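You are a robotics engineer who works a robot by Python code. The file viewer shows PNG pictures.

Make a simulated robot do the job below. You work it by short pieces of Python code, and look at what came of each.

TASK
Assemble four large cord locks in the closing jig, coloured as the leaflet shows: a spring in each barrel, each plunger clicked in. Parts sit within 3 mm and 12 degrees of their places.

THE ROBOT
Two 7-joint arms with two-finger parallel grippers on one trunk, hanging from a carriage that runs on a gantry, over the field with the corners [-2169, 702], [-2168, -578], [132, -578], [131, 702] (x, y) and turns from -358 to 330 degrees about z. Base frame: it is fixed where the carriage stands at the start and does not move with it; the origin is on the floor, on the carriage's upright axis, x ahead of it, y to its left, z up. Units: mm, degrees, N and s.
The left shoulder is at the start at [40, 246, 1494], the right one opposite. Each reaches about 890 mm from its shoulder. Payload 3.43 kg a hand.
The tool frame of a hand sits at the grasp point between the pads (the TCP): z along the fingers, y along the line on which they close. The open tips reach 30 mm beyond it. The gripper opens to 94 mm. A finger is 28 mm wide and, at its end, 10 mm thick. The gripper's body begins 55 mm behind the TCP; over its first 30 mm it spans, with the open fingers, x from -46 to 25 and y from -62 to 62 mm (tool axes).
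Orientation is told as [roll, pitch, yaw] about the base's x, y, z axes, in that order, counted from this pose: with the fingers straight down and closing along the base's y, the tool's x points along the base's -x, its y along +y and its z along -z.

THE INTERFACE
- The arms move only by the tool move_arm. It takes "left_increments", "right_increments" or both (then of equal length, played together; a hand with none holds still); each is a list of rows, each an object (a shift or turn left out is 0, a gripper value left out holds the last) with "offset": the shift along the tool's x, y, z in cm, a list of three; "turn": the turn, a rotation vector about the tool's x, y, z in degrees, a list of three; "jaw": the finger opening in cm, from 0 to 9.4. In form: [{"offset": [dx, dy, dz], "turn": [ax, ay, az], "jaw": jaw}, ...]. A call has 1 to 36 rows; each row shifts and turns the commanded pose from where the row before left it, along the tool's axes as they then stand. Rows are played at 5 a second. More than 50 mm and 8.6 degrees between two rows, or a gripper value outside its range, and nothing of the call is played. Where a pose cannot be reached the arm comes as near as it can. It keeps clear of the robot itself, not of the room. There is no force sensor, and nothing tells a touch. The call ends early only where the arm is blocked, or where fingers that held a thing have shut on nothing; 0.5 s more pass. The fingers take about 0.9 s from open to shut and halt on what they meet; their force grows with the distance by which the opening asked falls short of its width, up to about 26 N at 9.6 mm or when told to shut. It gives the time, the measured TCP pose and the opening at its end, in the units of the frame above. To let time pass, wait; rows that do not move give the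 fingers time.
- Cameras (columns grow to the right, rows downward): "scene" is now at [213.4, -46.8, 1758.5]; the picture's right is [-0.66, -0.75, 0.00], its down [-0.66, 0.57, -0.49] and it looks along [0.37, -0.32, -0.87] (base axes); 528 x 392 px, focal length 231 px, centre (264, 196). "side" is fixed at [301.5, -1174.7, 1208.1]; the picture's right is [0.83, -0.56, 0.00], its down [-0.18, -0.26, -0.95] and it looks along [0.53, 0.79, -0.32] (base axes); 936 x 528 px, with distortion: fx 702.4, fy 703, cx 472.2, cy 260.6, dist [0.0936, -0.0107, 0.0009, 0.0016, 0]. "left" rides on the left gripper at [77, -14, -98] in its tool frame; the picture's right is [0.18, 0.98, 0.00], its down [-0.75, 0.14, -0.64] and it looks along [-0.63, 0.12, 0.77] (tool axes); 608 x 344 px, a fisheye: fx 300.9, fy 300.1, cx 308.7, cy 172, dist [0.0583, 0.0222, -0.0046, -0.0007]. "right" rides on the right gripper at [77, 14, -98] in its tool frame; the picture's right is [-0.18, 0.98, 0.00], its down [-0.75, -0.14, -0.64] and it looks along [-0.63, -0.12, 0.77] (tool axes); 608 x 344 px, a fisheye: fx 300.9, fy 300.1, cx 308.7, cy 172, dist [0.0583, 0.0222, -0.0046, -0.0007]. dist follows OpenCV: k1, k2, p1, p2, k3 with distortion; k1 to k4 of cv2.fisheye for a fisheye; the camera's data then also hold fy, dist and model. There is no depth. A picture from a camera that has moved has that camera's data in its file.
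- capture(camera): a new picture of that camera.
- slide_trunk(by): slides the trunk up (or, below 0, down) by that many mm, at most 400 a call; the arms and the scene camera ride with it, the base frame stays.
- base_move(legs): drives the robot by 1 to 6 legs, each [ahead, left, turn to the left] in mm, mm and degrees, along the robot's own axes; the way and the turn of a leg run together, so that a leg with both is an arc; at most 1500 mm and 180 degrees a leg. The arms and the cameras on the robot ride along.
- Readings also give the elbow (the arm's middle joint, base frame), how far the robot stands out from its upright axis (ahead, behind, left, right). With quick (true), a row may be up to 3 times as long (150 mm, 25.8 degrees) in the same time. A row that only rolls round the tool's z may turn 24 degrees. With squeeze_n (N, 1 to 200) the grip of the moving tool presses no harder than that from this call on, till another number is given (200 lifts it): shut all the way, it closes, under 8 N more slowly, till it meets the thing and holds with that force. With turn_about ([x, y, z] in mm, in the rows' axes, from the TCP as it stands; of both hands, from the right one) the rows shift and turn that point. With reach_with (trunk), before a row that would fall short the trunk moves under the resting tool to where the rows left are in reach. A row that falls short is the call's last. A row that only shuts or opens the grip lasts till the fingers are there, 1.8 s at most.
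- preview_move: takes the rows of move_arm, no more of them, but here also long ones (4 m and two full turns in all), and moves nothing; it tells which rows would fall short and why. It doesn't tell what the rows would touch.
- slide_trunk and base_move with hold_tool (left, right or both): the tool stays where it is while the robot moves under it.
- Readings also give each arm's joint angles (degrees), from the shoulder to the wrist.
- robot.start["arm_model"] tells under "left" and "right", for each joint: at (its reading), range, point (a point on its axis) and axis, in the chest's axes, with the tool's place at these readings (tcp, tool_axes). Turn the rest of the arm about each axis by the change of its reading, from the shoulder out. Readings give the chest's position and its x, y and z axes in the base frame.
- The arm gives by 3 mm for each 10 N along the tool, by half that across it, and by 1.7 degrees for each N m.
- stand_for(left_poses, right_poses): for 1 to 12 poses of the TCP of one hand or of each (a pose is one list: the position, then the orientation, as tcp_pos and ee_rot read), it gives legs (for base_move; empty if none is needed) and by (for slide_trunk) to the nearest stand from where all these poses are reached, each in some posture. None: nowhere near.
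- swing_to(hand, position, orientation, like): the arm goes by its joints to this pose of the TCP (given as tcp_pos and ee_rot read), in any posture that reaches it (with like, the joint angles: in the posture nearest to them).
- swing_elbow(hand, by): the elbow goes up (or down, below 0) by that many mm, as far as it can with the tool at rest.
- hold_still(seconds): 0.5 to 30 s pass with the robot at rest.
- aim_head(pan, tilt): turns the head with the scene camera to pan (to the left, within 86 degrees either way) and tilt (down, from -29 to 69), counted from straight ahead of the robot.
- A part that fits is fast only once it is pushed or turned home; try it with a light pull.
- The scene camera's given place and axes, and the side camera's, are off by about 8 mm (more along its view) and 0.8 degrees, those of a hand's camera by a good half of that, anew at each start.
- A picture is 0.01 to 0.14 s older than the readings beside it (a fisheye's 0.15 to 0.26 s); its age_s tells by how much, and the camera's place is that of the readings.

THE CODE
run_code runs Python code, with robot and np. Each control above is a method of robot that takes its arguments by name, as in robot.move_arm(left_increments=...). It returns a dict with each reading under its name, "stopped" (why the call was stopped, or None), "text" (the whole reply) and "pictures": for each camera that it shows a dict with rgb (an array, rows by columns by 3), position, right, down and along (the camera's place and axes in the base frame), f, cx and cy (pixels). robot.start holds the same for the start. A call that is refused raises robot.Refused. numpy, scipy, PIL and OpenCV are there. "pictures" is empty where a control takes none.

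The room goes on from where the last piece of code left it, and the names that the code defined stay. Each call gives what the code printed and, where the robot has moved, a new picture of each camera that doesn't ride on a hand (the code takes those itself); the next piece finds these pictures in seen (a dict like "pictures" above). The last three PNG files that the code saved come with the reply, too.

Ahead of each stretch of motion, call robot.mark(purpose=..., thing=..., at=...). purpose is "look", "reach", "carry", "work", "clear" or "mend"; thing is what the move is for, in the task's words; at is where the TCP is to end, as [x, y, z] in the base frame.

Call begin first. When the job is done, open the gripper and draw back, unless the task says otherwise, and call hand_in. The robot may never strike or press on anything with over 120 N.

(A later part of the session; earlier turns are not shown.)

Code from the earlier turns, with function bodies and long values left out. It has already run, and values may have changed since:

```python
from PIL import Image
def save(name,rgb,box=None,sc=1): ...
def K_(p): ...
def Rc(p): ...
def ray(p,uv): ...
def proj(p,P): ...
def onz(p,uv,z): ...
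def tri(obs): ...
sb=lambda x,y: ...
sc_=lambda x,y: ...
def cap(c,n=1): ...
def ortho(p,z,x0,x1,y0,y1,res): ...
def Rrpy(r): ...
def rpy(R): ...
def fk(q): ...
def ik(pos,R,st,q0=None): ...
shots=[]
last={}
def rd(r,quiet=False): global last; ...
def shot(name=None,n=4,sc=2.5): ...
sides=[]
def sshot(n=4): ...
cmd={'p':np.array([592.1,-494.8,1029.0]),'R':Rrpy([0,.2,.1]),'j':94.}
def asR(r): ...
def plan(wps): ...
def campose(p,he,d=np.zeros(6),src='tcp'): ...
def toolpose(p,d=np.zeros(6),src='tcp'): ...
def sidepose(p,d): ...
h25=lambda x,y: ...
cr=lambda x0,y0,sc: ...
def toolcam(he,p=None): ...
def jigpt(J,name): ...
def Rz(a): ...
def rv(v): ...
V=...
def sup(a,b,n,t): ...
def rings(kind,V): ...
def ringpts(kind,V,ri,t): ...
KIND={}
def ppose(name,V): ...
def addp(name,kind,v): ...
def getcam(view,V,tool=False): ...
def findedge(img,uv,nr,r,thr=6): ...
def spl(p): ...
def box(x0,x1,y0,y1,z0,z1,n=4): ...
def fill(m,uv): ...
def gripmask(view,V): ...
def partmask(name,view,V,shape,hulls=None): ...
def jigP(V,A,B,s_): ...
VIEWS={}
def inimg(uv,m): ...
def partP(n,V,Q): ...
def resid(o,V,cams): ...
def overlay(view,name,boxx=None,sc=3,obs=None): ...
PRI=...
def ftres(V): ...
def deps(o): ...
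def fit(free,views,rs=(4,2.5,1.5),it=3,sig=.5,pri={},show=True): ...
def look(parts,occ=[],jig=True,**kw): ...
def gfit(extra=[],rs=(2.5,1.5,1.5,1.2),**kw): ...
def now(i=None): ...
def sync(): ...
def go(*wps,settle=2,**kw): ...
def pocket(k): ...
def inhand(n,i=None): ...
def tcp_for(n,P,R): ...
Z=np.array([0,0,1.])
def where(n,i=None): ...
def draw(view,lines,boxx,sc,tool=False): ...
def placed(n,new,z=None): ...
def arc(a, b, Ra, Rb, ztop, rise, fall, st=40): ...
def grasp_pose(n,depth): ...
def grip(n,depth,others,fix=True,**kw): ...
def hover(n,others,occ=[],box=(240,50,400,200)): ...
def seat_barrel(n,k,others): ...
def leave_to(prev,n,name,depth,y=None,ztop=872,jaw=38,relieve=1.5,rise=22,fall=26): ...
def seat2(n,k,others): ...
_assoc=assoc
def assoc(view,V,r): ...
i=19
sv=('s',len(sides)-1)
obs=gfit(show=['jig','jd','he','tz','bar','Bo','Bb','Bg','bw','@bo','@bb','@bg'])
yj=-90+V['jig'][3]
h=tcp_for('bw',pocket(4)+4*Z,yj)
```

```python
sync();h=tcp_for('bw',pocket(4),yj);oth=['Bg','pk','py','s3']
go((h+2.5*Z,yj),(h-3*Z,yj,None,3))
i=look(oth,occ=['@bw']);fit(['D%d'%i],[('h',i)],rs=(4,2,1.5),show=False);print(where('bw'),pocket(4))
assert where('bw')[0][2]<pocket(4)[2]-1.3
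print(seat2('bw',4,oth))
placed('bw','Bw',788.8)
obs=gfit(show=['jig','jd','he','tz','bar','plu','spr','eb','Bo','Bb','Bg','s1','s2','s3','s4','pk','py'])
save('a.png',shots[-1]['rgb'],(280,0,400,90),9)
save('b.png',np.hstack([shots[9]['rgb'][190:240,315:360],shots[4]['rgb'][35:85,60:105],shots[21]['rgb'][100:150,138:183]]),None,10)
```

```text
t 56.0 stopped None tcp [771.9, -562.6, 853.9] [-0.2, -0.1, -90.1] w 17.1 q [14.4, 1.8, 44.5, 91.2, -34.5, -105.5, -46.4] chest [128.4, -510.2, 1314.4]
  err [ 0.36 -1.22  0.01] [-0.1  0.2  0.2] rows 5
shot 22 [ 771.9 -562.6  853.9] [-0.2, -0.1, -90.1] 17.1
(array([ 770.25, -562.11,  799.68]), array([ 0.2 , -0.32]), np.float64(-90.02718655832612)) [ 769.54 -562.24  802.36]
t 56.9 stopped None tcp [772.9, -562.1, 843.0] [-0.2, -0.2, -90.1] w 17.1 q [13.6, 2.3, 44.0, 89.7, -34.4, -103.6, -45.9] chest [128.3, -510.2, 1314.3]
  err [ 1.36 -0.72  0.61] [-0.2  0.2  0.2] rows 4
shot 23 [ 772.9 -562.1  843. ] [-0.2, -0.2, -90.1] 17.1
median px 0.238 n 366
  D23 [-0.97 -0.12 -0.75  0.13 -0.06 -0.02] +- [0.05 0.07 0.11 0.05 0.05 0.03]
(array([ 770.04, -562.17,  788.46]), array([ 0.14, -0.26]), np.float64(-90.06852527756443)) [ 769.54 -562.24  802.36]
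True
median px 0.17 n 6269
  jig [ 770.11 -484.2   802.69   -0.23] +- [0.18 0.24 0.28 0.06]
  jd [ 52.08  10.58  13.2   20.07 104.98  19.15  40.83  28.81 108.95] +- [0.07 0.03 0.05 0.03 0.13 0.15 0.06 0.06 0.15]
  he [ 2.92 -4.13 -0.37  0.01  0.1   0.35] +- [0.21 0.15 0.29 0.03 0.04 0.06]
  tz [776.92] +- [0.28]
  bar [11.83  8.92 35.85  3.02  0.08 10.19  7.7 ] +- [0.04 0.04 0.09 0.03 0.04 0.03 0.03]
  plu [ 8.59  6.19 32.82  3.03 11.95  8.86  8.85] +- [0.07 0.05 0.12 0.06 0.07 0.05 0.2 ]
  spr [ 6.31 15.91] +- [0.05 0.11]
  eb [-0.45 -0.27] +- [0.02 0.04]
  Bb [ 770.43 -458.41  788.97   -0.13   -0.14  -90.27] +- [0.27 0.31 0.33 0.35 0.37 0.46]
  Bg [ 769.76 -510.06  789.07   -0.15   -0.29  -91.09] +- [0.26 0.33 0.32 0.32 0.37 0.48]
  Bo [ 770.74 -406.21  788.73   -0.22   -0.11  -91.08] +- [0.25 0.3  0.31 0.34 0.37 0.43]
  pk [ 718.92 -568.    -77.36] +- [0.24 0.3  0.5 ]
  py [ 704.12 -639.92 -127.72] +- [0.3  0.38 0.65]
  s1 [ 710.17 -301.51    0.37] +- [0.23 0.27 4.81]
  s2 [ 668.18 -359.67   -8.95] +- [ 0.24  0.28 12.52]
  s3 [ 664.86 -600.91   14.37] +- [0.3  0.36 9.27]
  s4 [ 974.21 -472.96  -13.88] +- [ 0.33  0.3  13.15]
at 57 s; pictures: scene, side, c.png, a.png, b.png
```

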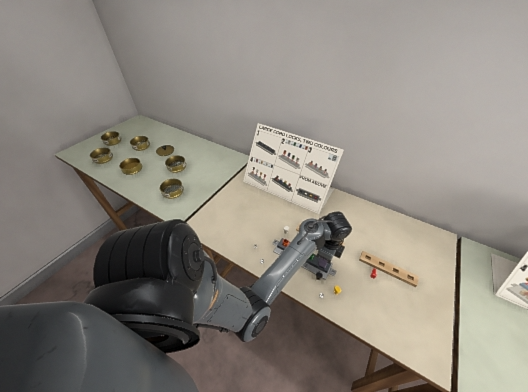

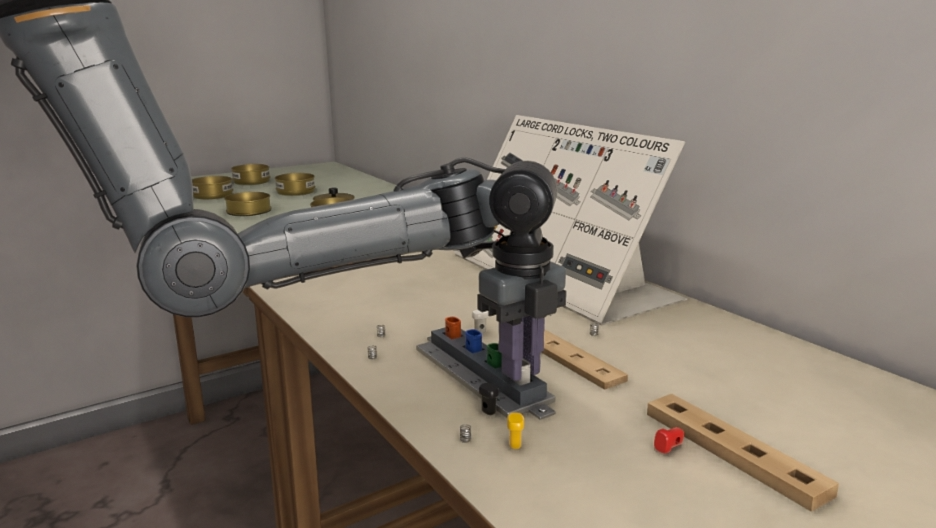

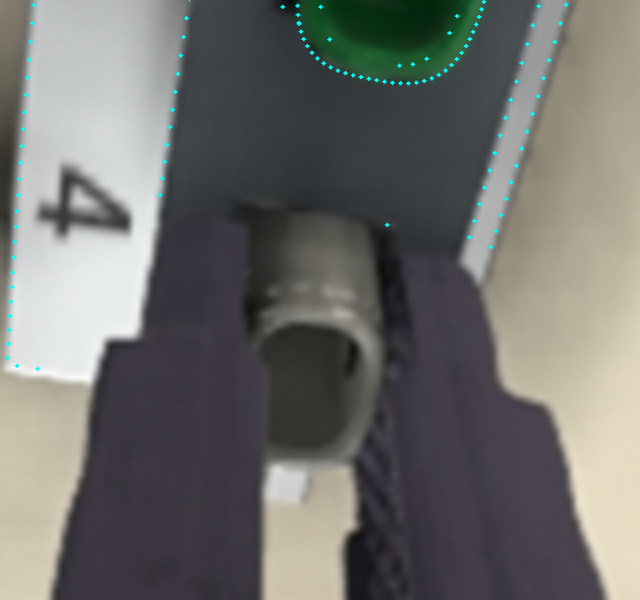

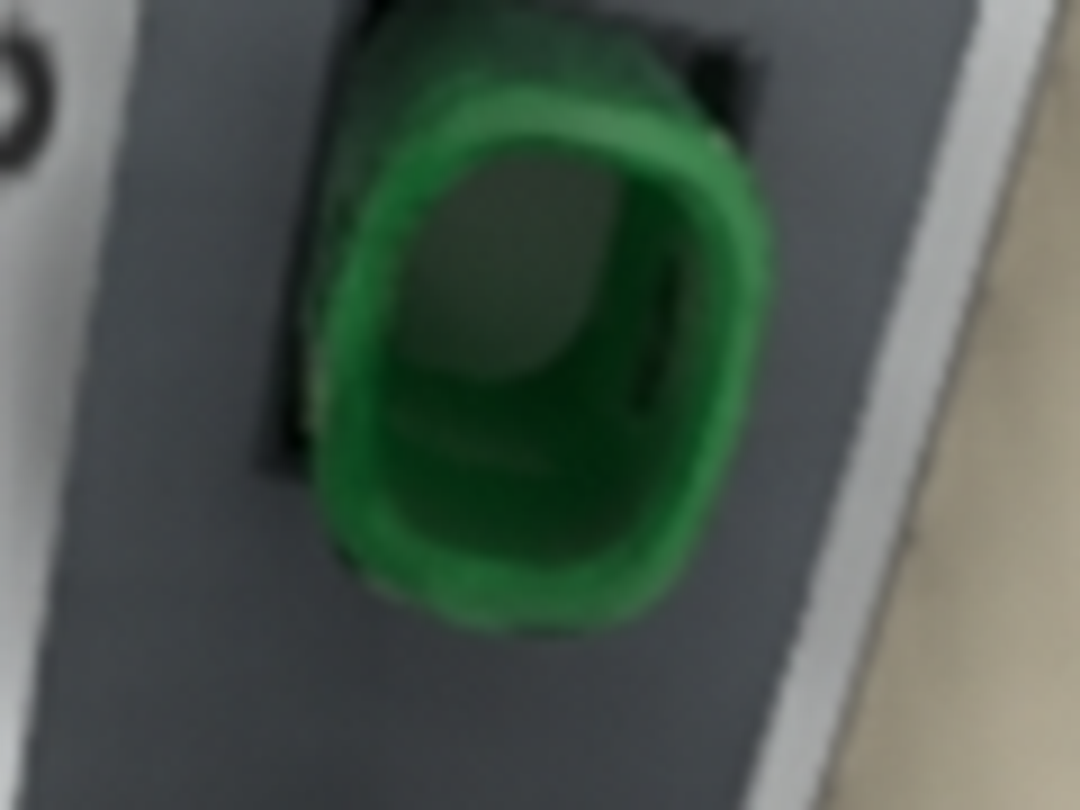

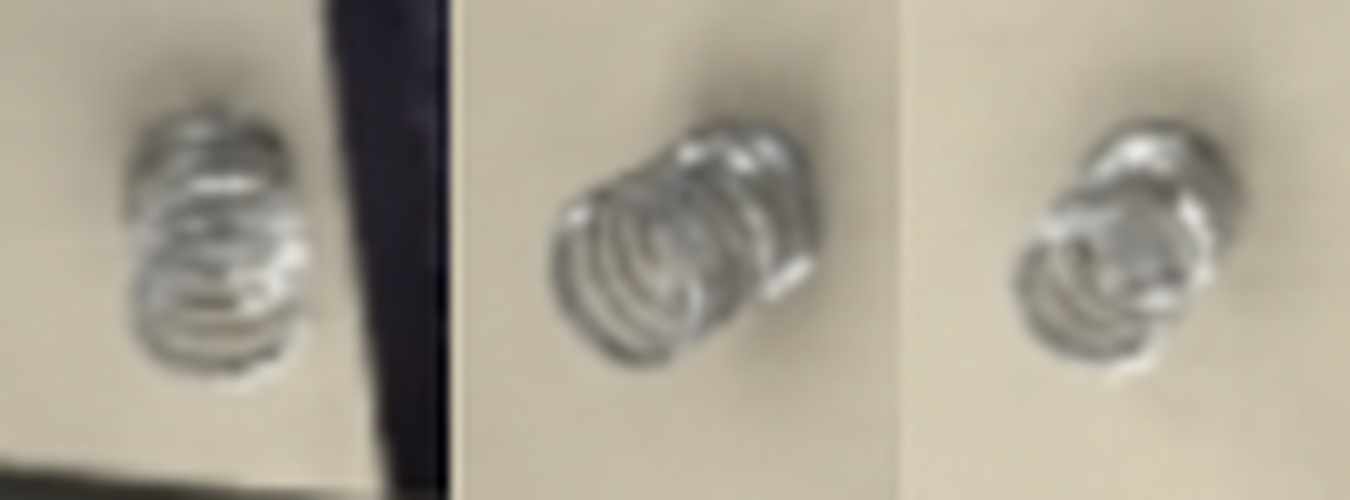

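```python
_assoc2=assoc
def assoc(view,V,r):
    out=_assoc2(view,V,r);res=[]
    for o in out:
        if o['name']!='jig' and KIND[o['name']]=='bar':
            mo=o['Q'][:,0]==4;c=getcam(view,V,o['name'][0]=='@');P=partP(o['name'],V,o['Q'])
            far=np.linalg.norm(P.mean(0)-c['position'])>175
            keep=~(mo&(far|(abs(resid(o,V,{}))>2.2)))
            for k in('Q','e','nr','w','sg'): o[k]=o[k][keep]
        if len(o['e'])>2: res.append(o)
    return res
V['bar'][5:]=[9.5,6.6]
obs=gfit(rs=(1.5,1.2),show=['jig','jd','he','tz','bar','plu','spr','eb','Bo','Bb','Bg','s1','s2','@bo','@bb','@bg','@bw'])
overlay(('h',23),'a.png',(280,0,400,90),7,obs)
print(robot.preview_move(left_increments=plan(arc(cmd['p'],grasp_pose('s2',7),cmd['R'],-90,868,20,24))[0])['text'])
st=np.array([128.4,-510.1,1314.4,-54])
for P in([668,-360,816],[668,-360,868],[665,-601,868],[710,-301,868]): print(ik(P,asR(-90),st)[:2])
```

```text
median px 0.171 n 6038
  jig [ 770.13 -484.34  802.46   -0.22] +- [0.18 0.24 0.29 0.06]
  jd [ 52.08  10.6   13.19  20.08 105.    19.14  40.89  28.81 108.98] +- [0.07 0.03 0.05 0.03 0.13 0.14 0.06 0.06 0.15]
  he [ 2.8  -4.02 -0.27  0.05  0.12  0.35] +- [0.21 0.15 0.3  0.03 0.04 0.06]
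  tz [776.72] +- [0.28]
  bar [11.78  8.88 35.79  3.01  0.2  10.19  6.7 ] +- [0.05 0.04 0.1  0.03 0.04 0.04 0.04]
  plu [ 8.61  6.22 32.8   3.02 11.97  8.86  8.82] +- [0.07 0.05 0.12 0.06 0.07 0.05 0.21]
  spr [ 6.29 15.89] +- [0.05 0.11]
  eb [-0.44 -0.26] +- [0.02 0.04]
  @bb [ 0.1  -0.04 52.96  0.2   0.1   0.31] +- [0.21 0.12 0.24 0.27 0.19 0.87]
  @bg [ 1.06  0.1  52.16  0.23  0.28  0.  ] +- [0.21 0.13 0.25 0.3  0.21 0.9 ]
  @bo [-1.07  0.01 53.06  0.21  0.11 -0.29] +- [0.23 0.11 0.32 0.29 0.2  0.84]
  @bw [-0.95 -0.02 54.54 -0.08  0.18  0.05] +- [0.22 0.12 0.25 0.29 0.21 0.89]
  Bb [ 770.44 -458.45  788.73   -0.07   -0.09  -89.89] +- [0.27 0.32 0.33 0.37 0.38 0.51]
  Bg [ 769.81 -510.03  788.72    0.     -0.12  -90.45] +- [0.27 0.33 0.33 0.35 0.38 0.54]
  Bo [ 770.81 -406.26  788.48    0.     -0.15  -90.54] +- [0.26 0.31 0.32 0.35 0.38 0.45]
  s1 [ 710.12 -301.62  -10.53] +- [0.23 0.27 5.58]
  s2 [ 668.08 -359.83  -11.35] +- [ 0.24  0.28 11.69]
every row is in reach
(array([ -10.18,   -7.55,   52.21,  111.54,   20.38,  -99.99, -108.61]), np.float64(0.004918168958852728))
(array([ -13.44,   -3.16,   48.59,  118.5 ,   25.35, -108.92, -108.31]), np.float64(0.005099286455831228))
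(array([  -3.27,    7.94,   10.2 ,  109.16,   26.33, -109.2 ,  -70.89]), np.float64(0.004339803388240644))
(array([  -0.12,   -2.19,   69.95,  110.33,   -2.05, -108.24, -104.02]), np.float64(0.005716456571020385))
at 57 s; pictures: scene, side, a.png
```

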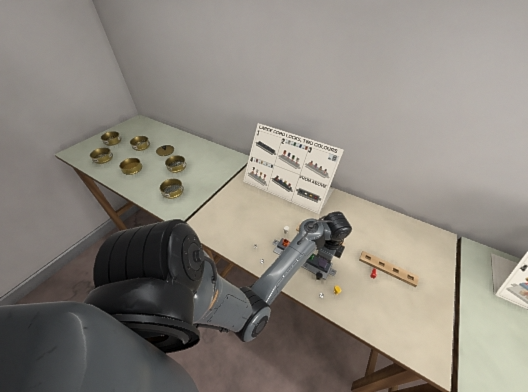

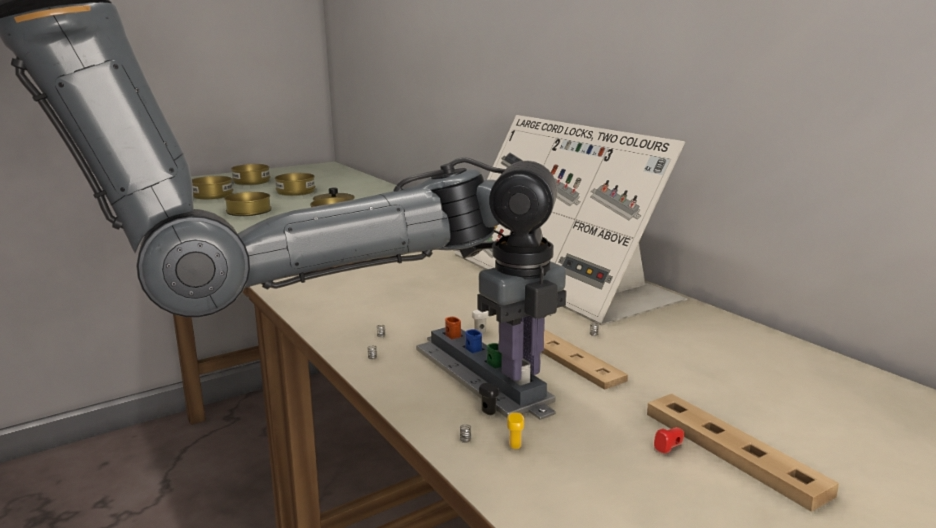

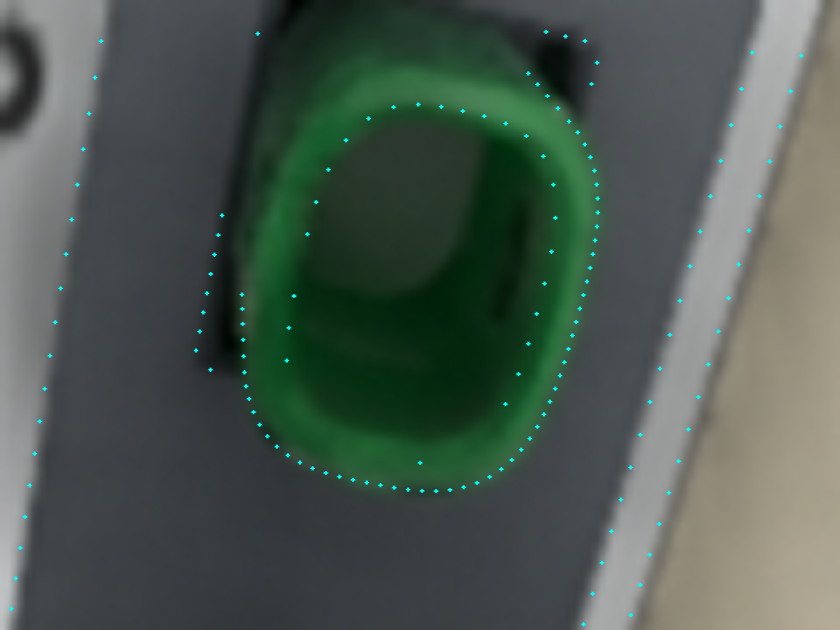

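```python
_rings=rings
def rings(kind,V):
    if kind=='bar':
        a,b,H,n,e,ai,bi,dz=V['bar'];return np.array([[a-.3,b-.3,0,n],[a,b,.5,n],[a+e,b+e,H-.8,n],[a+e-.6,b+e-.6,H,n],[ai,bi,H-dz,n]])
    return _rings(kind,V)
V['bar']=np.r_[V['bar'][:5],9.5,6.7,1.0];PRI['bar']=(V['bar'].copy(),np.array([2,2,3,.5,.3,2,2,1]))
obs=gfit(rs=(2.5,1.5,1.2),show=['jig','jd','he','tz','bar','Bo','Bb','Bg','s2'])
leave_to('white barrel','s2','spring',7,y=-90,ztop=868,jaw=34,relieve=.5,rise=18,fall=24)
i=look(['s2','s1','pw','Bo','Bb','Bg']);print(now()[0]-cmd['p'],rpy(now()[1]))
obs=fit(['D%d'%i,'s2'],[('h',i)],rs=(5,3,1.5),pri={'s2':(V['s2'].copy(),np.array([.4,.4,2]))})
print(inhand('s2'));overlay(('h',i),'a.png',(0,0,608,260),2.5,obs);
```

```text
median px 0.172 n 6145
  jig [ 770.11 -484.23  802.73   -0.23] +- [0.18 0.25 0.3  0.06]
  jd [ 52.07  10.58  13.21  20.08 104.99  19.14  40.85  28.8  108.97] +- [0.07 0.03 0.05 0.03 0.13 0.15 0.06 0.06 0.15]
  he [ 2.92 -4.09 -0.46  0.03  0.11  0.34] +- [0.22 0.15 0.3  0.03 0.04 0.06]
  tz [776.97] +- [0.29]
  bar [11.83  8.88 36.05  2.95  0.23  9.5   6.8   1.53] +- [0.05 0.04 0.11 0.03 0.04 0.04 0.03 0.08]
  Bb [ 770.35 -458.42  789.09   -0.15   -0.46  -89.33] +- [0.27 0.32 0.35 0.37 0.41 0.5 ]
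  Bg [ 769.67 -509.9   789.16   -0.09   -0.62  -89.36] +- [0.26 0.34 0.35 0.33 0.4  0.56]
  Bo [ 770.76 -406.16  788.69   -0.11   -0.17  -90.34] +- [0.26 0.31 0.33 0.35 0.41 0.45]
  s2 [ 668.1  -359.7    -9.13] +- [ 0.24  0.28 13.29]
t 58.3 stopped None tcp [771.9, -560.6, 842.7] [-0.2, -0.1, -90.1] w 34.1 q [13.5, 2.3, 43.9, 89.6, -34.4, -103.4, -45.8] chest [128.4, -510.1, 1314.3]
  err [ 0.36  0.78 -0.19] [-0.1  0.2  0.2] rows 3
t 60.8 stopped None tcp [670.7, -358.2, 814.6] [-0.3, -0.1, -89.8] w 34.1 q [4.5, -12.3, 76.8, 109.5, -39.3, -101.4, -74.0] chest [127.8, -510.2, 1314.7]
  err [ 0.6   1.5  -1.27] [-0.1  0.3  0.2] rows 12
shot 24 [ 670.7 -358.2  814.6] [-0.3, -0.1, -89.8] 34.1
[ 0.78  1.96 -1.43] [ -0.18  -0.06 -89.71]
median px 0.429 n 220
  D24 [ 0.45 -0.5   0.48  0.01  0.05 -0.26] +- [0.12 0.1  0.18 0.07 0.05 0.04]
  s2 [ 667.67 -359.79   -9.14] +- [0.14 0.18 2.  ]
[-1.52 -1.51 37.96  0.23  0.05 80.83]
at 61 s; pictures: scene, side, a.png
```

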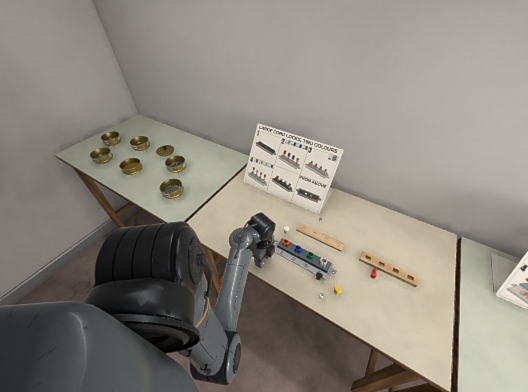

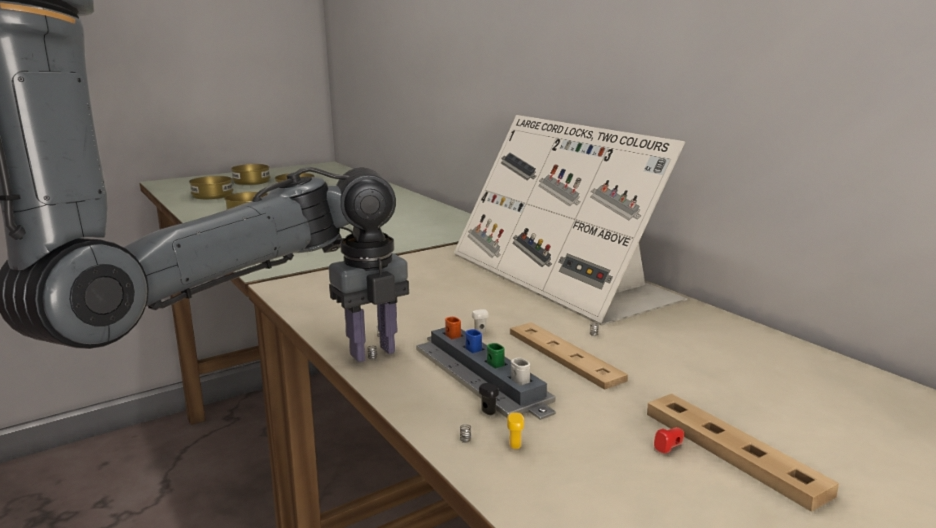

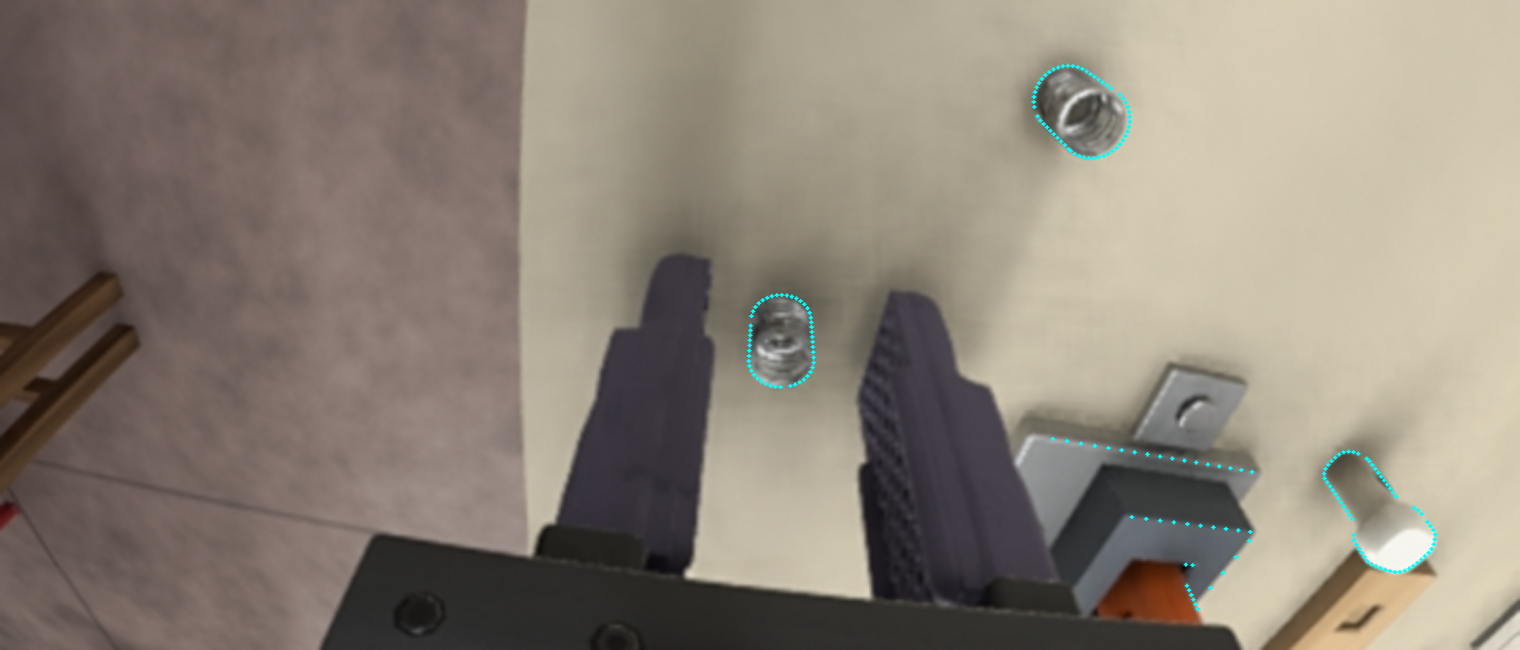

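```python
VIEWS[('s',len(sides)-1)]=dict(parts=['Bo','Bb','Bg','Bw'],occ=['pk','pw'],jig=False)
def grip(n,depth,others,fix=True,jig=True,**kw):
    sync();g=grasp_pose(n,depth);y=V[n][2] if KIND[n]!='spr' else rpy(cmd['R'])[2]
    if not fix: g=cmd['p'];y=cmd['R']
    else: g[2]=min(g[2],cmd['p'][2])
    go(*([(g,y)] if fix else []),(g,y,0),**kw)
    i=look(others,occ=[n],jig=jig);fit(['D%d'%i],[('h',i)],rs=(4,2,1.5),show=False)
    if KIND[n]=='spr': V[n][2]=rpy(cmd['R'])[2]
    v=inhand(n).copy();print('before closing',v);v[[1,3,5]]=0;V['@'+n]=v.copy();PRI['@'+n]=(v.copy(),np.array([.6,.2,.3,.5,.7,1]))
    VIEWS[('h',i)].update(parts=['@'+n]+VIEWS[('h',i)]['parts'],occ=[])
    obs=fit(['@'+n],[('h',i)],rs=(3,1.5));overlay(('h',i),'a.png',(260,70,380,190),5,obs)
    return i
def mouth(B): T,R=ppose(B,V);return T+R[:,2]*V['bar'][2]
grip('s2',7,['s1','pw','Bo'],squeeze_n=12)
assert 9<last['left_gripper_width']<14
sync();yj=-90+V['jig'][3];h=tcp_for('s2',mouth('Bo')+4*Z,yj)
robot.mark(purpose='carry',thing='spring',at=(h-11*Z).tolist())
go(*arc(cmd['p'],h,cmd['R'],yj,878,35,7))
hover('s2',['Bo','Bb','pw','pk','py','s1','s3','s4']);print(mouth('Bo'))
```

```text
t 63.3 stopped None tcp [669.5, -361.3, 815.3] [-0.3, -0.1, -89.8] w 11.5 q [4.4, -12.6, 76.5, 109.8, -39.3, -101.4, -73.8] chest [127.8, -510.2, 1314.7]
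  err [-0.17 -1.51  0.38] [-0.1   0.3   0.17] rows 4
shot 25 [ 669.5 -361.3  815.3] [-0.3, -0.1, -89.8] 11.5
before closing [ 0.23  0.28 37.93  0.31  0.08  0.  ]
median px 0.319 n 184
  @s2 [-0.65 -0.08 37.86  0.03  0.08 -0.01] +- [0.24 0.19 0.29 0.5  0.69 1.  ]
t 65.5 stopped None tcp [772.4, -405.0, 868.3] [0.1, 0.2, -89.7] w 11.5 q [12.4, 1.4, 66.3, 99.5, -35.6, -109.0, -67.6] chest [127.8, -510.2, 1314.7]
  err [-0.51  0.41  1.71] [ 0.2  -0.1   0.53] rows 10
shot 26 [ 772.4 -405.   868.3] [0.1, 0.2, -89.7] 11.5
off [-0.65 -0.46  1.04] [  0.16   0.23 -89.85]
median px 0.177 n 233
  D26 [ 0.78  0.08  0.41 -0.02 -0.   -0.05] +- [0.08 0.1  0.16 0.06 0.05 0.03]
  @s2 [-0.44 -0.05 37.88  0.03  0.08 -0.01] +- [0.24 0.19 0.29 0.5  0.69 1.  ]
(array([ 771.1 , -406.1 ,  830.17]), array([-0.18, -0.28]), np.float64(-89.91623801886736))
[ 770.83 -406.06  824.74]
at 66 s; pictures: scene, side, a.png, b.png
```

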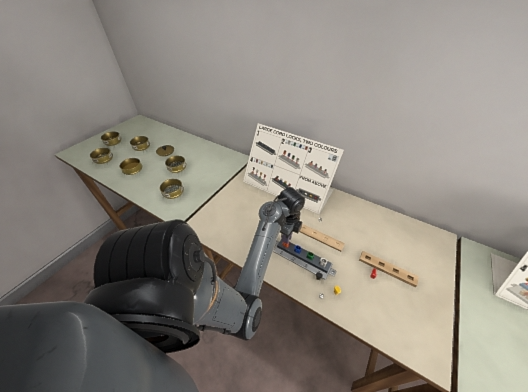

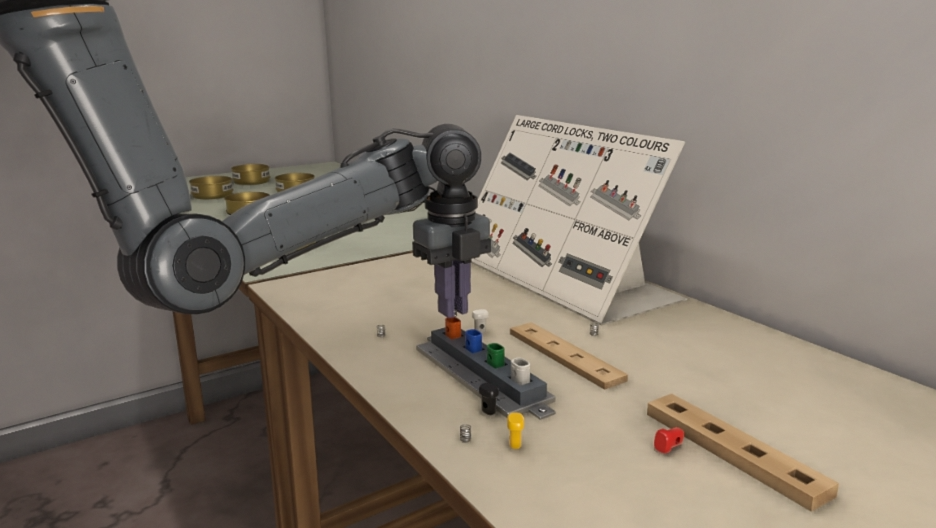

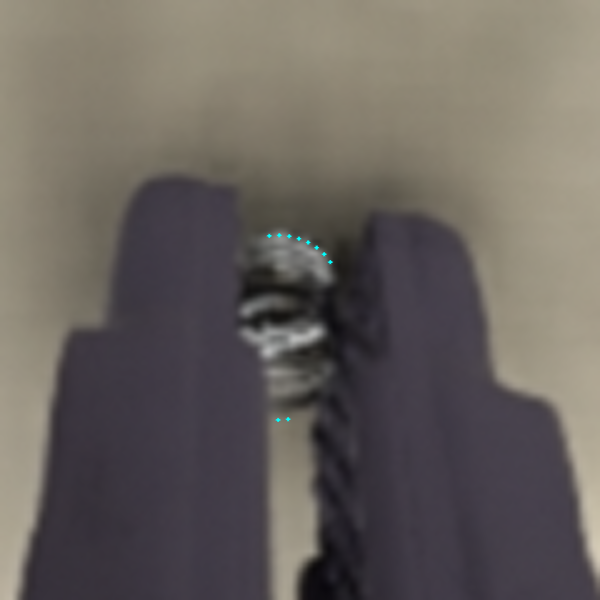

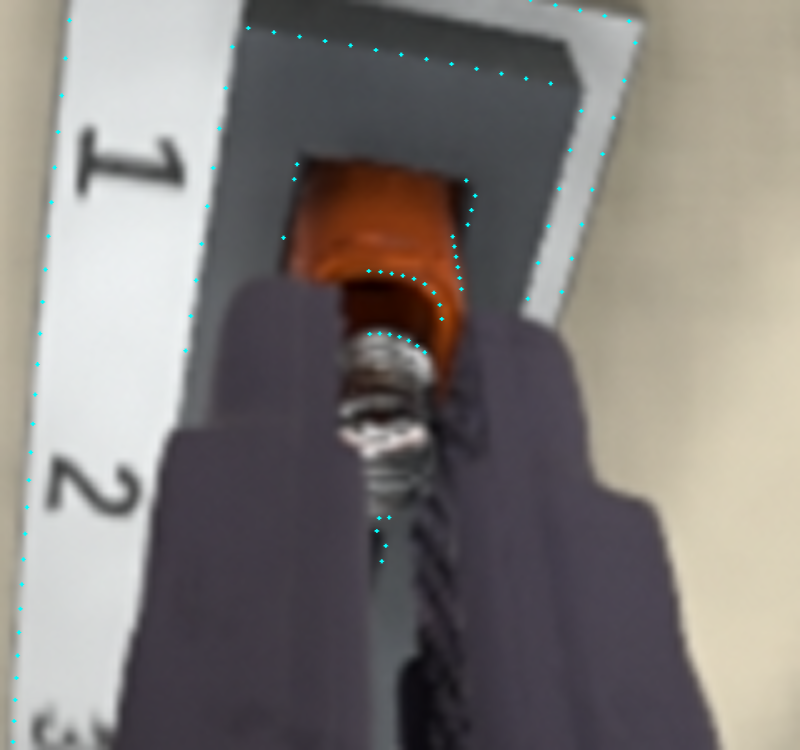

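```python
def spring_in(n,B,oth,bias=(-.15,0,0)):
    sync();h=tcp_for(n,mouth(B),yj)+bias;d=V['@'+n][2]-30-1.3
    go((h+1.5*Z,yj),(h-d*Z,yj,None,3))
    i=look(oth+[B],occ=['@'+n]);obs=fit(['D%d'%i],[('h',i)],rs=(4,2,1.5),show=False);print(where(n),mouth(B),'aim depth',d)
    overlay(('h',i),'b.png',(240,50,400,200),5,obs)
    u=proj(getcam(('s',0),V),mouth(B)).astype(int);save('c.png',sides[-1]['rgb'],(u[0]-35,u[1]-35,u[0]+35,u[1]+35),9)
spring_in('s2','Bo',['Bb','pw','s4'])
```

```text
t 66.8 stopped None tcp [771.9, -405.3, 857.7] [0.1, 0.1, -90.4] w 11.5 q [11.5, 1.5, 65.9, 98.1, -35.8, -107.3, -67.4] chest [127.8, -510.2, 1314.7]
  err [-0.83  0.32  1.66] [ 0.1  -0.1  -0.17] rows 6
shot 27 [ 771.9 -405.3  857.7] [0.1, 0.1, -90.4] 11.5
(array([ 771.03, -405.92,  819.85]), array([-0.19, -0.25]), np.float64(-90.42840357040166)) [ 770.83 -406.06  824.74] aim depth 6.575807495939796
at 67 s; pictures: scene, side, b.png, c.png
```

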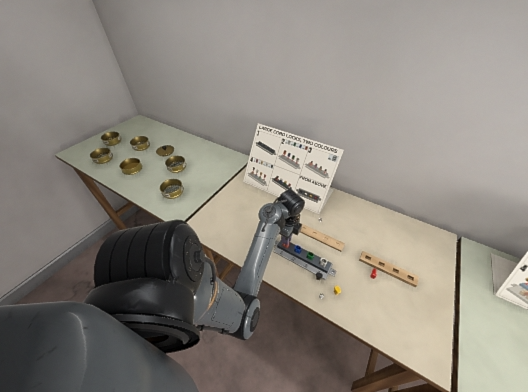

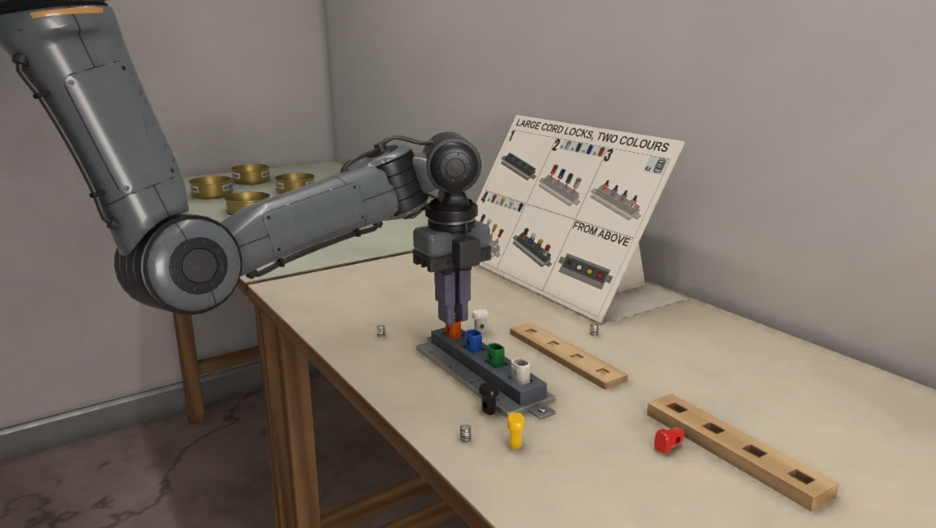

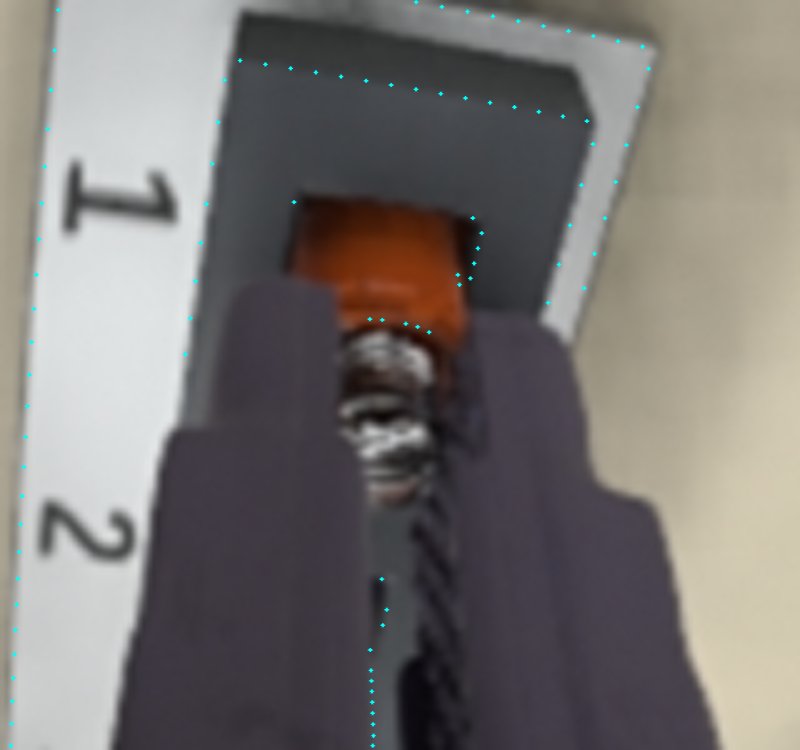

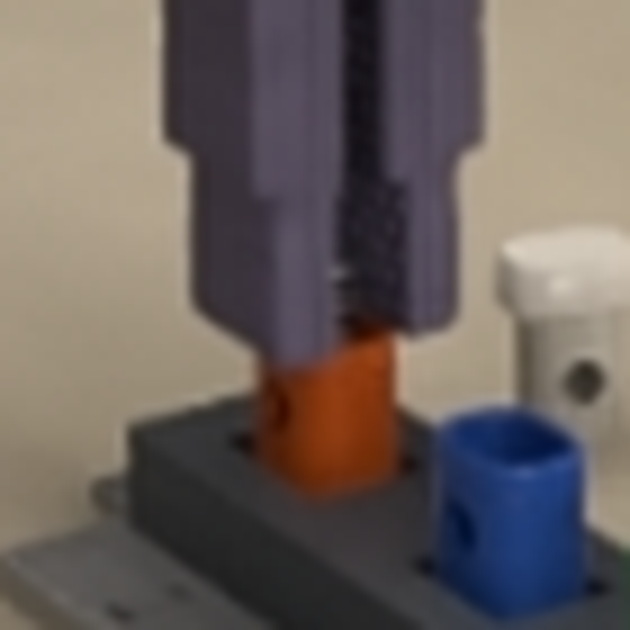

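```python
robot.mark(purpose='clear',thing='spring',at=(cmd['p']+10*Z).tolist())
go((cmd['p'],cmd['R'],30))
i=look(['Bo','Bb','pw','s4']);obs=fit(['D%d'%i],[('h',i)],rs=(4,2,1.5));print(now()[0])
save('b.png',shots[i]['rgb'],(240,50,400,200),5)
T,R=now();w=15
P=np.array([[x,s_*w,30] for x in np.linspace(-14,14,8) for s_ in(-1,1)])@R.T+T
Image.fromarray(draw(('s',len(sides)-1),[(P,(0,255,255))],(418,285,488,355),9)).save('c.png')
```

```text
t 68.0 stopped None tcp [771.2, -405.6, 855.8] [0.1, 0.1, -90.4] w 30.2 q [11.3, 1.4, 65.8, 98.0, -35.8, -107.0, -67.2] chest [127.8, -510.2, 1314.6]
  err [-1.53  0.02 -0.24] [ 0.1  -0.1  -0.17] rows 3
shot 28 [ 771.2 -405.6  855.8] [0.1, 0.1, -90.4] 30.2
median px 0.214 n 334
  D28 [ 0.47 -0.61 -0.41 -0.07 -0.06 -0.13] +- [0.05 0.08 0.11 0.05 0.05 0.03]
[ 770.25 -406.12  855.39]
at 68 s; pictures: scene, side, b.png, c.png
```

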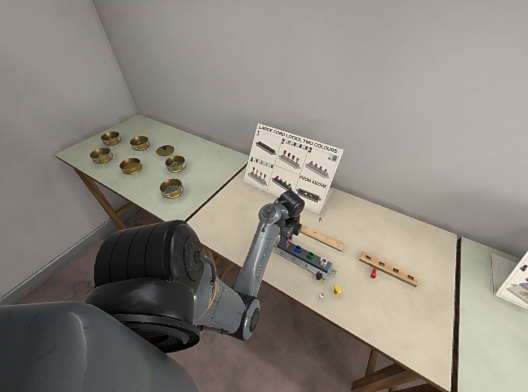

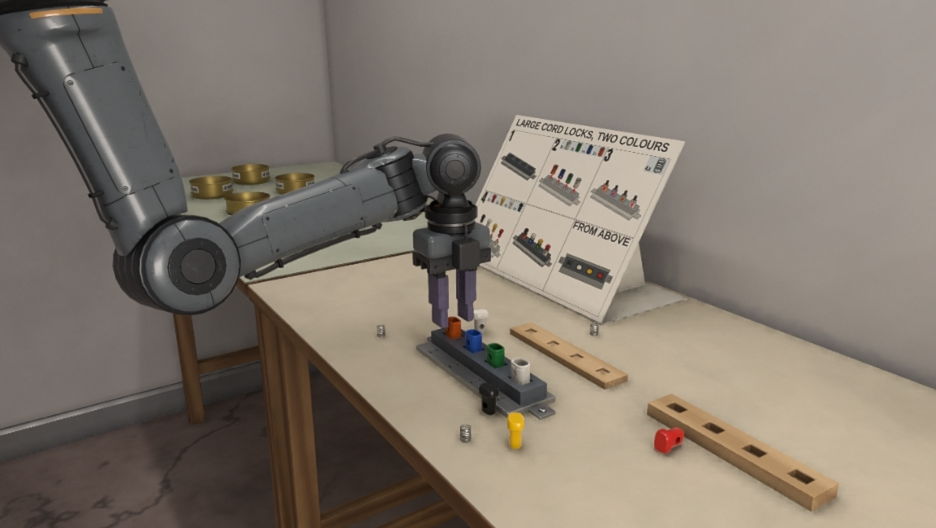

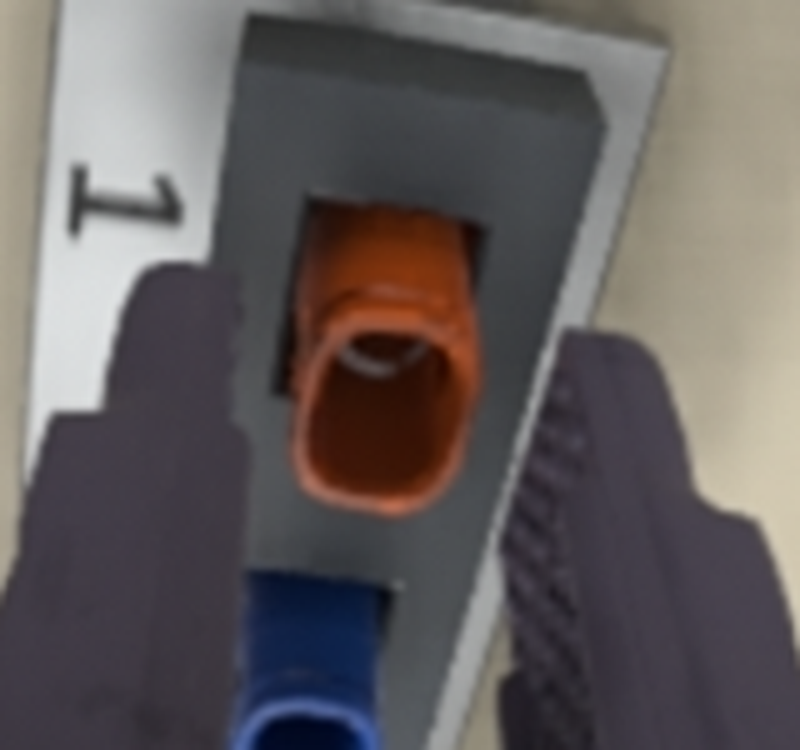

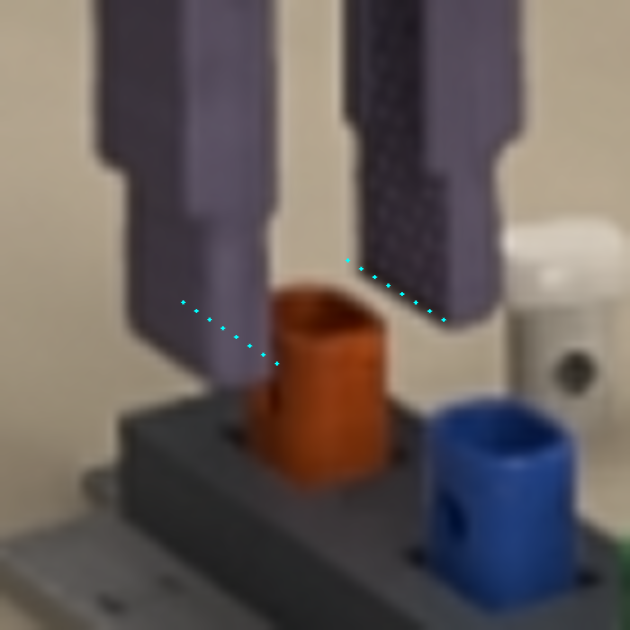

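```python
def spring_in(n,B,oth,bias=(0,0,0)):
    sync();h=tcp_for(n,mouth(B),yj)+bias;d=V['@'+n][2]-30-3.2
    go((h+1.5*Z,yj),(h-d*Z,yj,None,3))
    i=look(oth+[B],occ=['@'+n]);obs=fit(['D%d'%i],[('h',i)],rs=(4,2,1.5),show=False);print(where(n),mouth(B),'aim depth',d)
    overlay(('h',i),'b.png',(240,50,400,200),4,obs)
    return mouth(B)[2]-where(n)[0][2]
def fetch_spring(n,oth,y=-90,ztop=870):
    sync();g=grasp_pose(n,5.5)
    robot.mark(purpose='reach',thing='spring',at=g.tolist())
    go(*arc(cmd['p'],g,cmd['R'],y,ztop,9,24))
    i=look([n]+oth);print(now()[0]-cmd['p'],rpy(now()[1]))
    obs=fit(['D%d'%i,n],[('h',i)],rs=(5,3,1.5),pri={n:(V[n].copy(),np.array([.4,.4,2]))})
    v=inhand(n);print(v);overlay(('h',i),'c.png',(0,0,608,260),1.5,obs)
    assert abs(v[:2]).max()<3.5
    grip(n,5.5,oth,fix=abs(v[1])>.8 or v[2]>41.5)
    assert 9<last['left_gripper_width']<14
def carry_spring(n,B,oth):
    sync();h=tcp_for(n,mouth(B)+3.5*Z,yj)
    robot.mark(purpose='carry',thing='spring',at=(h-10*Z).tolist())
    go(*arc(cmd['p'],h,cmd['R'],yj,880,35,7))
    hover(n,oth);print(mouth(B))
fetch_spring('s1',['pw','Bo'])
carry_spring('s1','Bb',['Bo','Bb','Bg','pw','pk','py','s3','s4'])
```

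```text
t 70.1 stopped None tcp [710.2, -301.8, 817.4] [-0.1, -0.3, -89.9] w 30.2 q [7.5, -3.2, 83.5, 101.4, -39.7, -102.1, -80.2] chest [127.9, -510.5, 1313.6]
  err [-1.93 -0.28  0.03] [-0.3  0.1  0.1] rows 10
shot 29 [ 710.2 -301.8  817.4] [-0.1, -0.3, -89.9] 30.2
[-1.53  0.03 -0.46] [ -0.1   -0.25 -89.87]
median px 0.418 n 87
  D29 [0.63 0.38 0.06 0.02 0.01 0.03] +- [0.25 0.27 0.27 0.07 0.06 0.06]
  s1 [ 709.82 -301.29   -7.33] +- [0.24 0.23 2.  ]
[-0.02  0.65 39.99  0.11  0.23 82.5 ]
t 72.1 stopped None tcp [710.4, -302.0, 817.4] [-0.1, -0.3, -89.9] w 11.6 q [7.5, -3.2, 83.4, 101.4, -39.7, -102.1, -80.2] chest [127.9, -510.5, 1313.6]
  err [-0.84 -0.89  0.44] [-0.07 -0.01 -0.07] rows 3
shot 30 [ 710.4 -302.   817.4] [-0.1, -0.3, -89.9] 11.6
before closing [ 0.12  0.85 39.93  0.08  0.25  0.01]
median px 0.155 n 47
  @s1 [ 0.05 -0.02 39.93  0.01  0.22 -0.  ] +- [0.28 0.19 0.28 0.5  0.68 1.  ]
t 74.4 stopped None tcp [773.1, -457.9, 869.7] [-0.4, 0.1, -90.4] w 11.6 q [13.4, 0.6, 59.7, 98.2, -35.9, -109.4, -61.0] chest [127.9, -510.5, 1313.6]
  err [0.64 0.28 1.13] [ 0.1   0.4  -0.17] rows 11
shot 31 [ 773.1 -457.9  869.7] [-0.4, 0.1, -90.4] 11.6
off [-0.21 -0.21  0.59] [ -0.25   0.06 -90.39]
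median px 0.178 n 347
  D31 [ 0.96  0.37 -0.22 -0.01  0.06  0.01] +- [0.05 0.06 0.12 0.05 0.04 0.02]
  @s1 [-0.74 -0.05 39.85  0.02  0.23  0.  ] +- [0.24 0.19 0.28 0.5  0.68 1.  ]
(array([ 770.93, -458.72,  829.09]), array([ 0.28, -0.28]), np.float64(-90.38710420514047))
[ 770.44 -458.13  825.14]
at 74 s; pictures: scene, side, c.png, a.png, b.png
```

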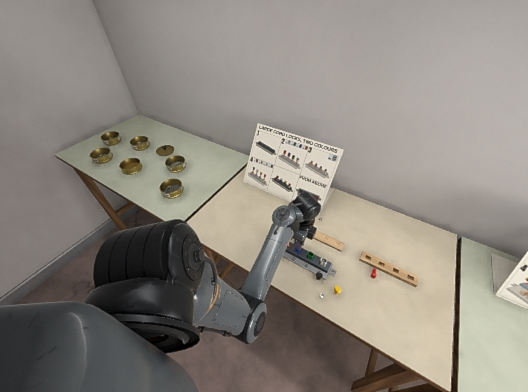

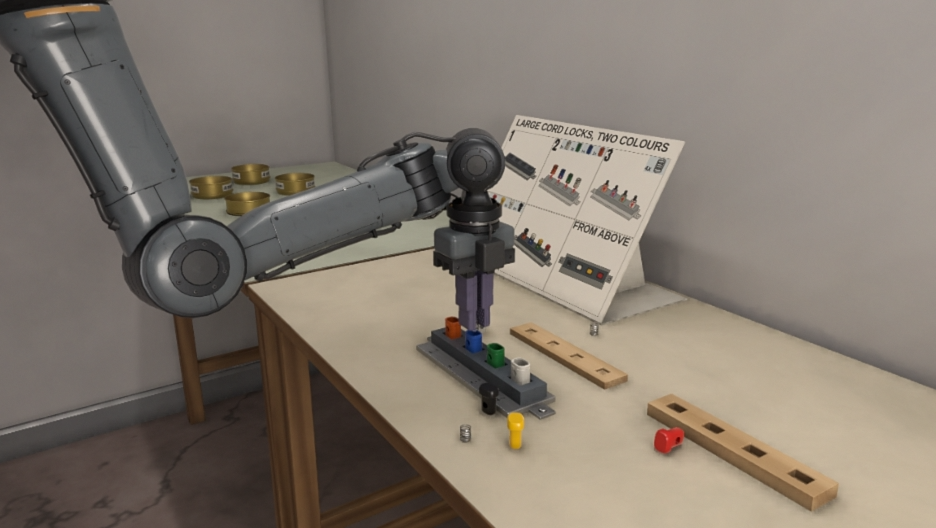

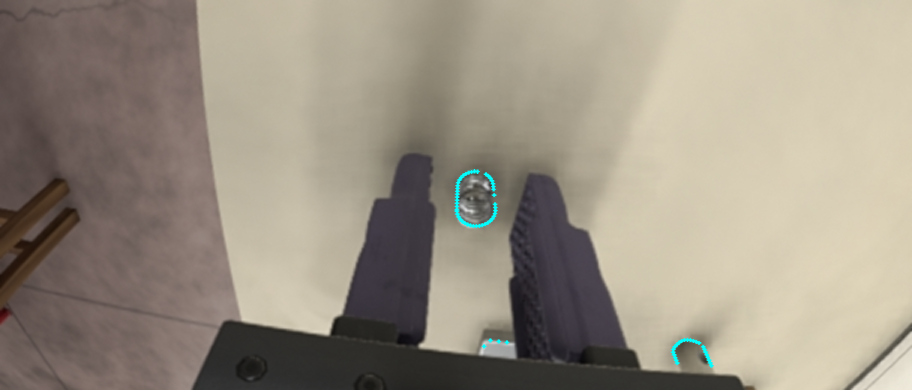

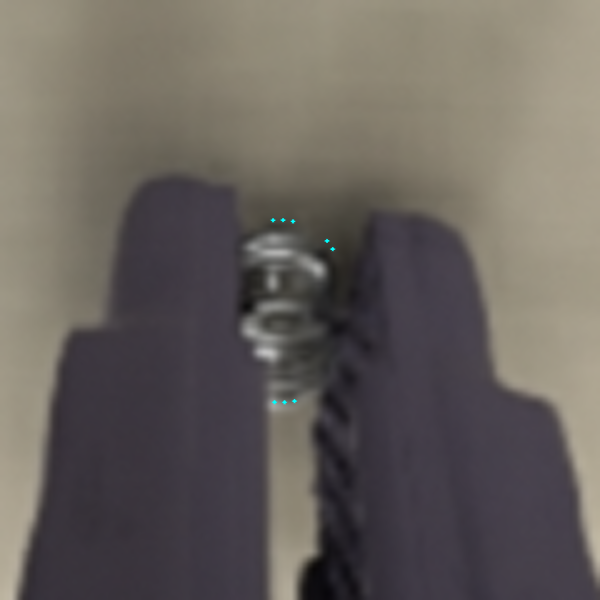

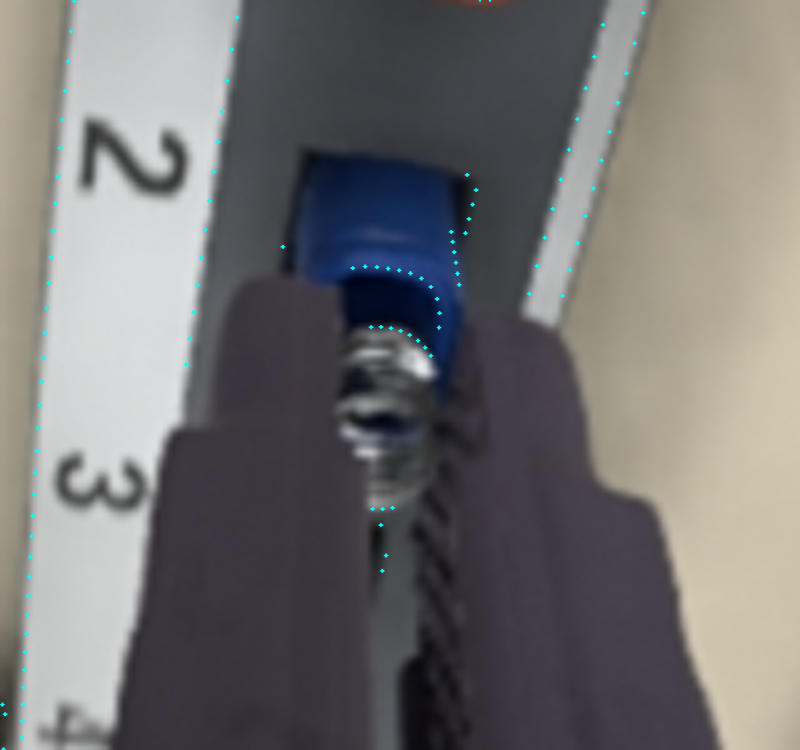

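```python
def drop_spring(oth):
    robot.mark(purpose='clear',thing='spring',at=(cmd['p']+10*Z).tolist())
    go((cmd['p'],cmd['R'],30))
    i=look(oth);obs=fit(['D%d'%i],[('h',i)],rs=(4,2,1.5),show=False);print(now()[0])
    save('c.png',shots[i]['rgb'],(240,0,400,200),5)
d=spring_in('s1','Bb',['Bo','Bg','pw','pk','py','s3','s4']);print(d)
assert d>4.5
drop_spring(['Bo','Bb','Bg','pw','pk','py','s3','s4'])
```

```text
t 75.7 stopped None tcp [771.7, -457.6, 858.6] [0.2, 0.2, -90.4] w 11.6 q [12.0, 0.7, 58.9, 97.4, -36.0, -107.3, -60.1] chest [127.9, -510.5, 1313.6]
  err [-0.8  -0.21  0.26] [ 0.2  -0.2  -0.17] rows 6
shot 32 [ 771.7 -457.6  858.6] [0.2, 0.2, -90.4] 11.6
(array([ 770.29, -457.92,  818.27]), array([-0.2 , -0.51]), np.float64(-90.40967006803368)) [ 770.44 -458.13  825.14] aim depth 6.649593219586559
6.87243324198414
t 76.9 stopped None tcp [771.7, -457.3, 858.6] [0.4, -0.2, -90.5] w 29.8 q [12.1, 0.4, 59.4, 97.7, -36.1, -107.0, -60.4] chest [127.9, -510.5, 1313.6]
  err [-0.8   0.09  0.26] [-0.2  -0.4  -0.27] rows 3
shot 33 [ 771.7 -457.3  858.6] [0.4, -0.2, -90.5] 29.8
[ 770.29 -456.99  858.16]
at 77 s; pictures: scene, side, b.png, c.png
```

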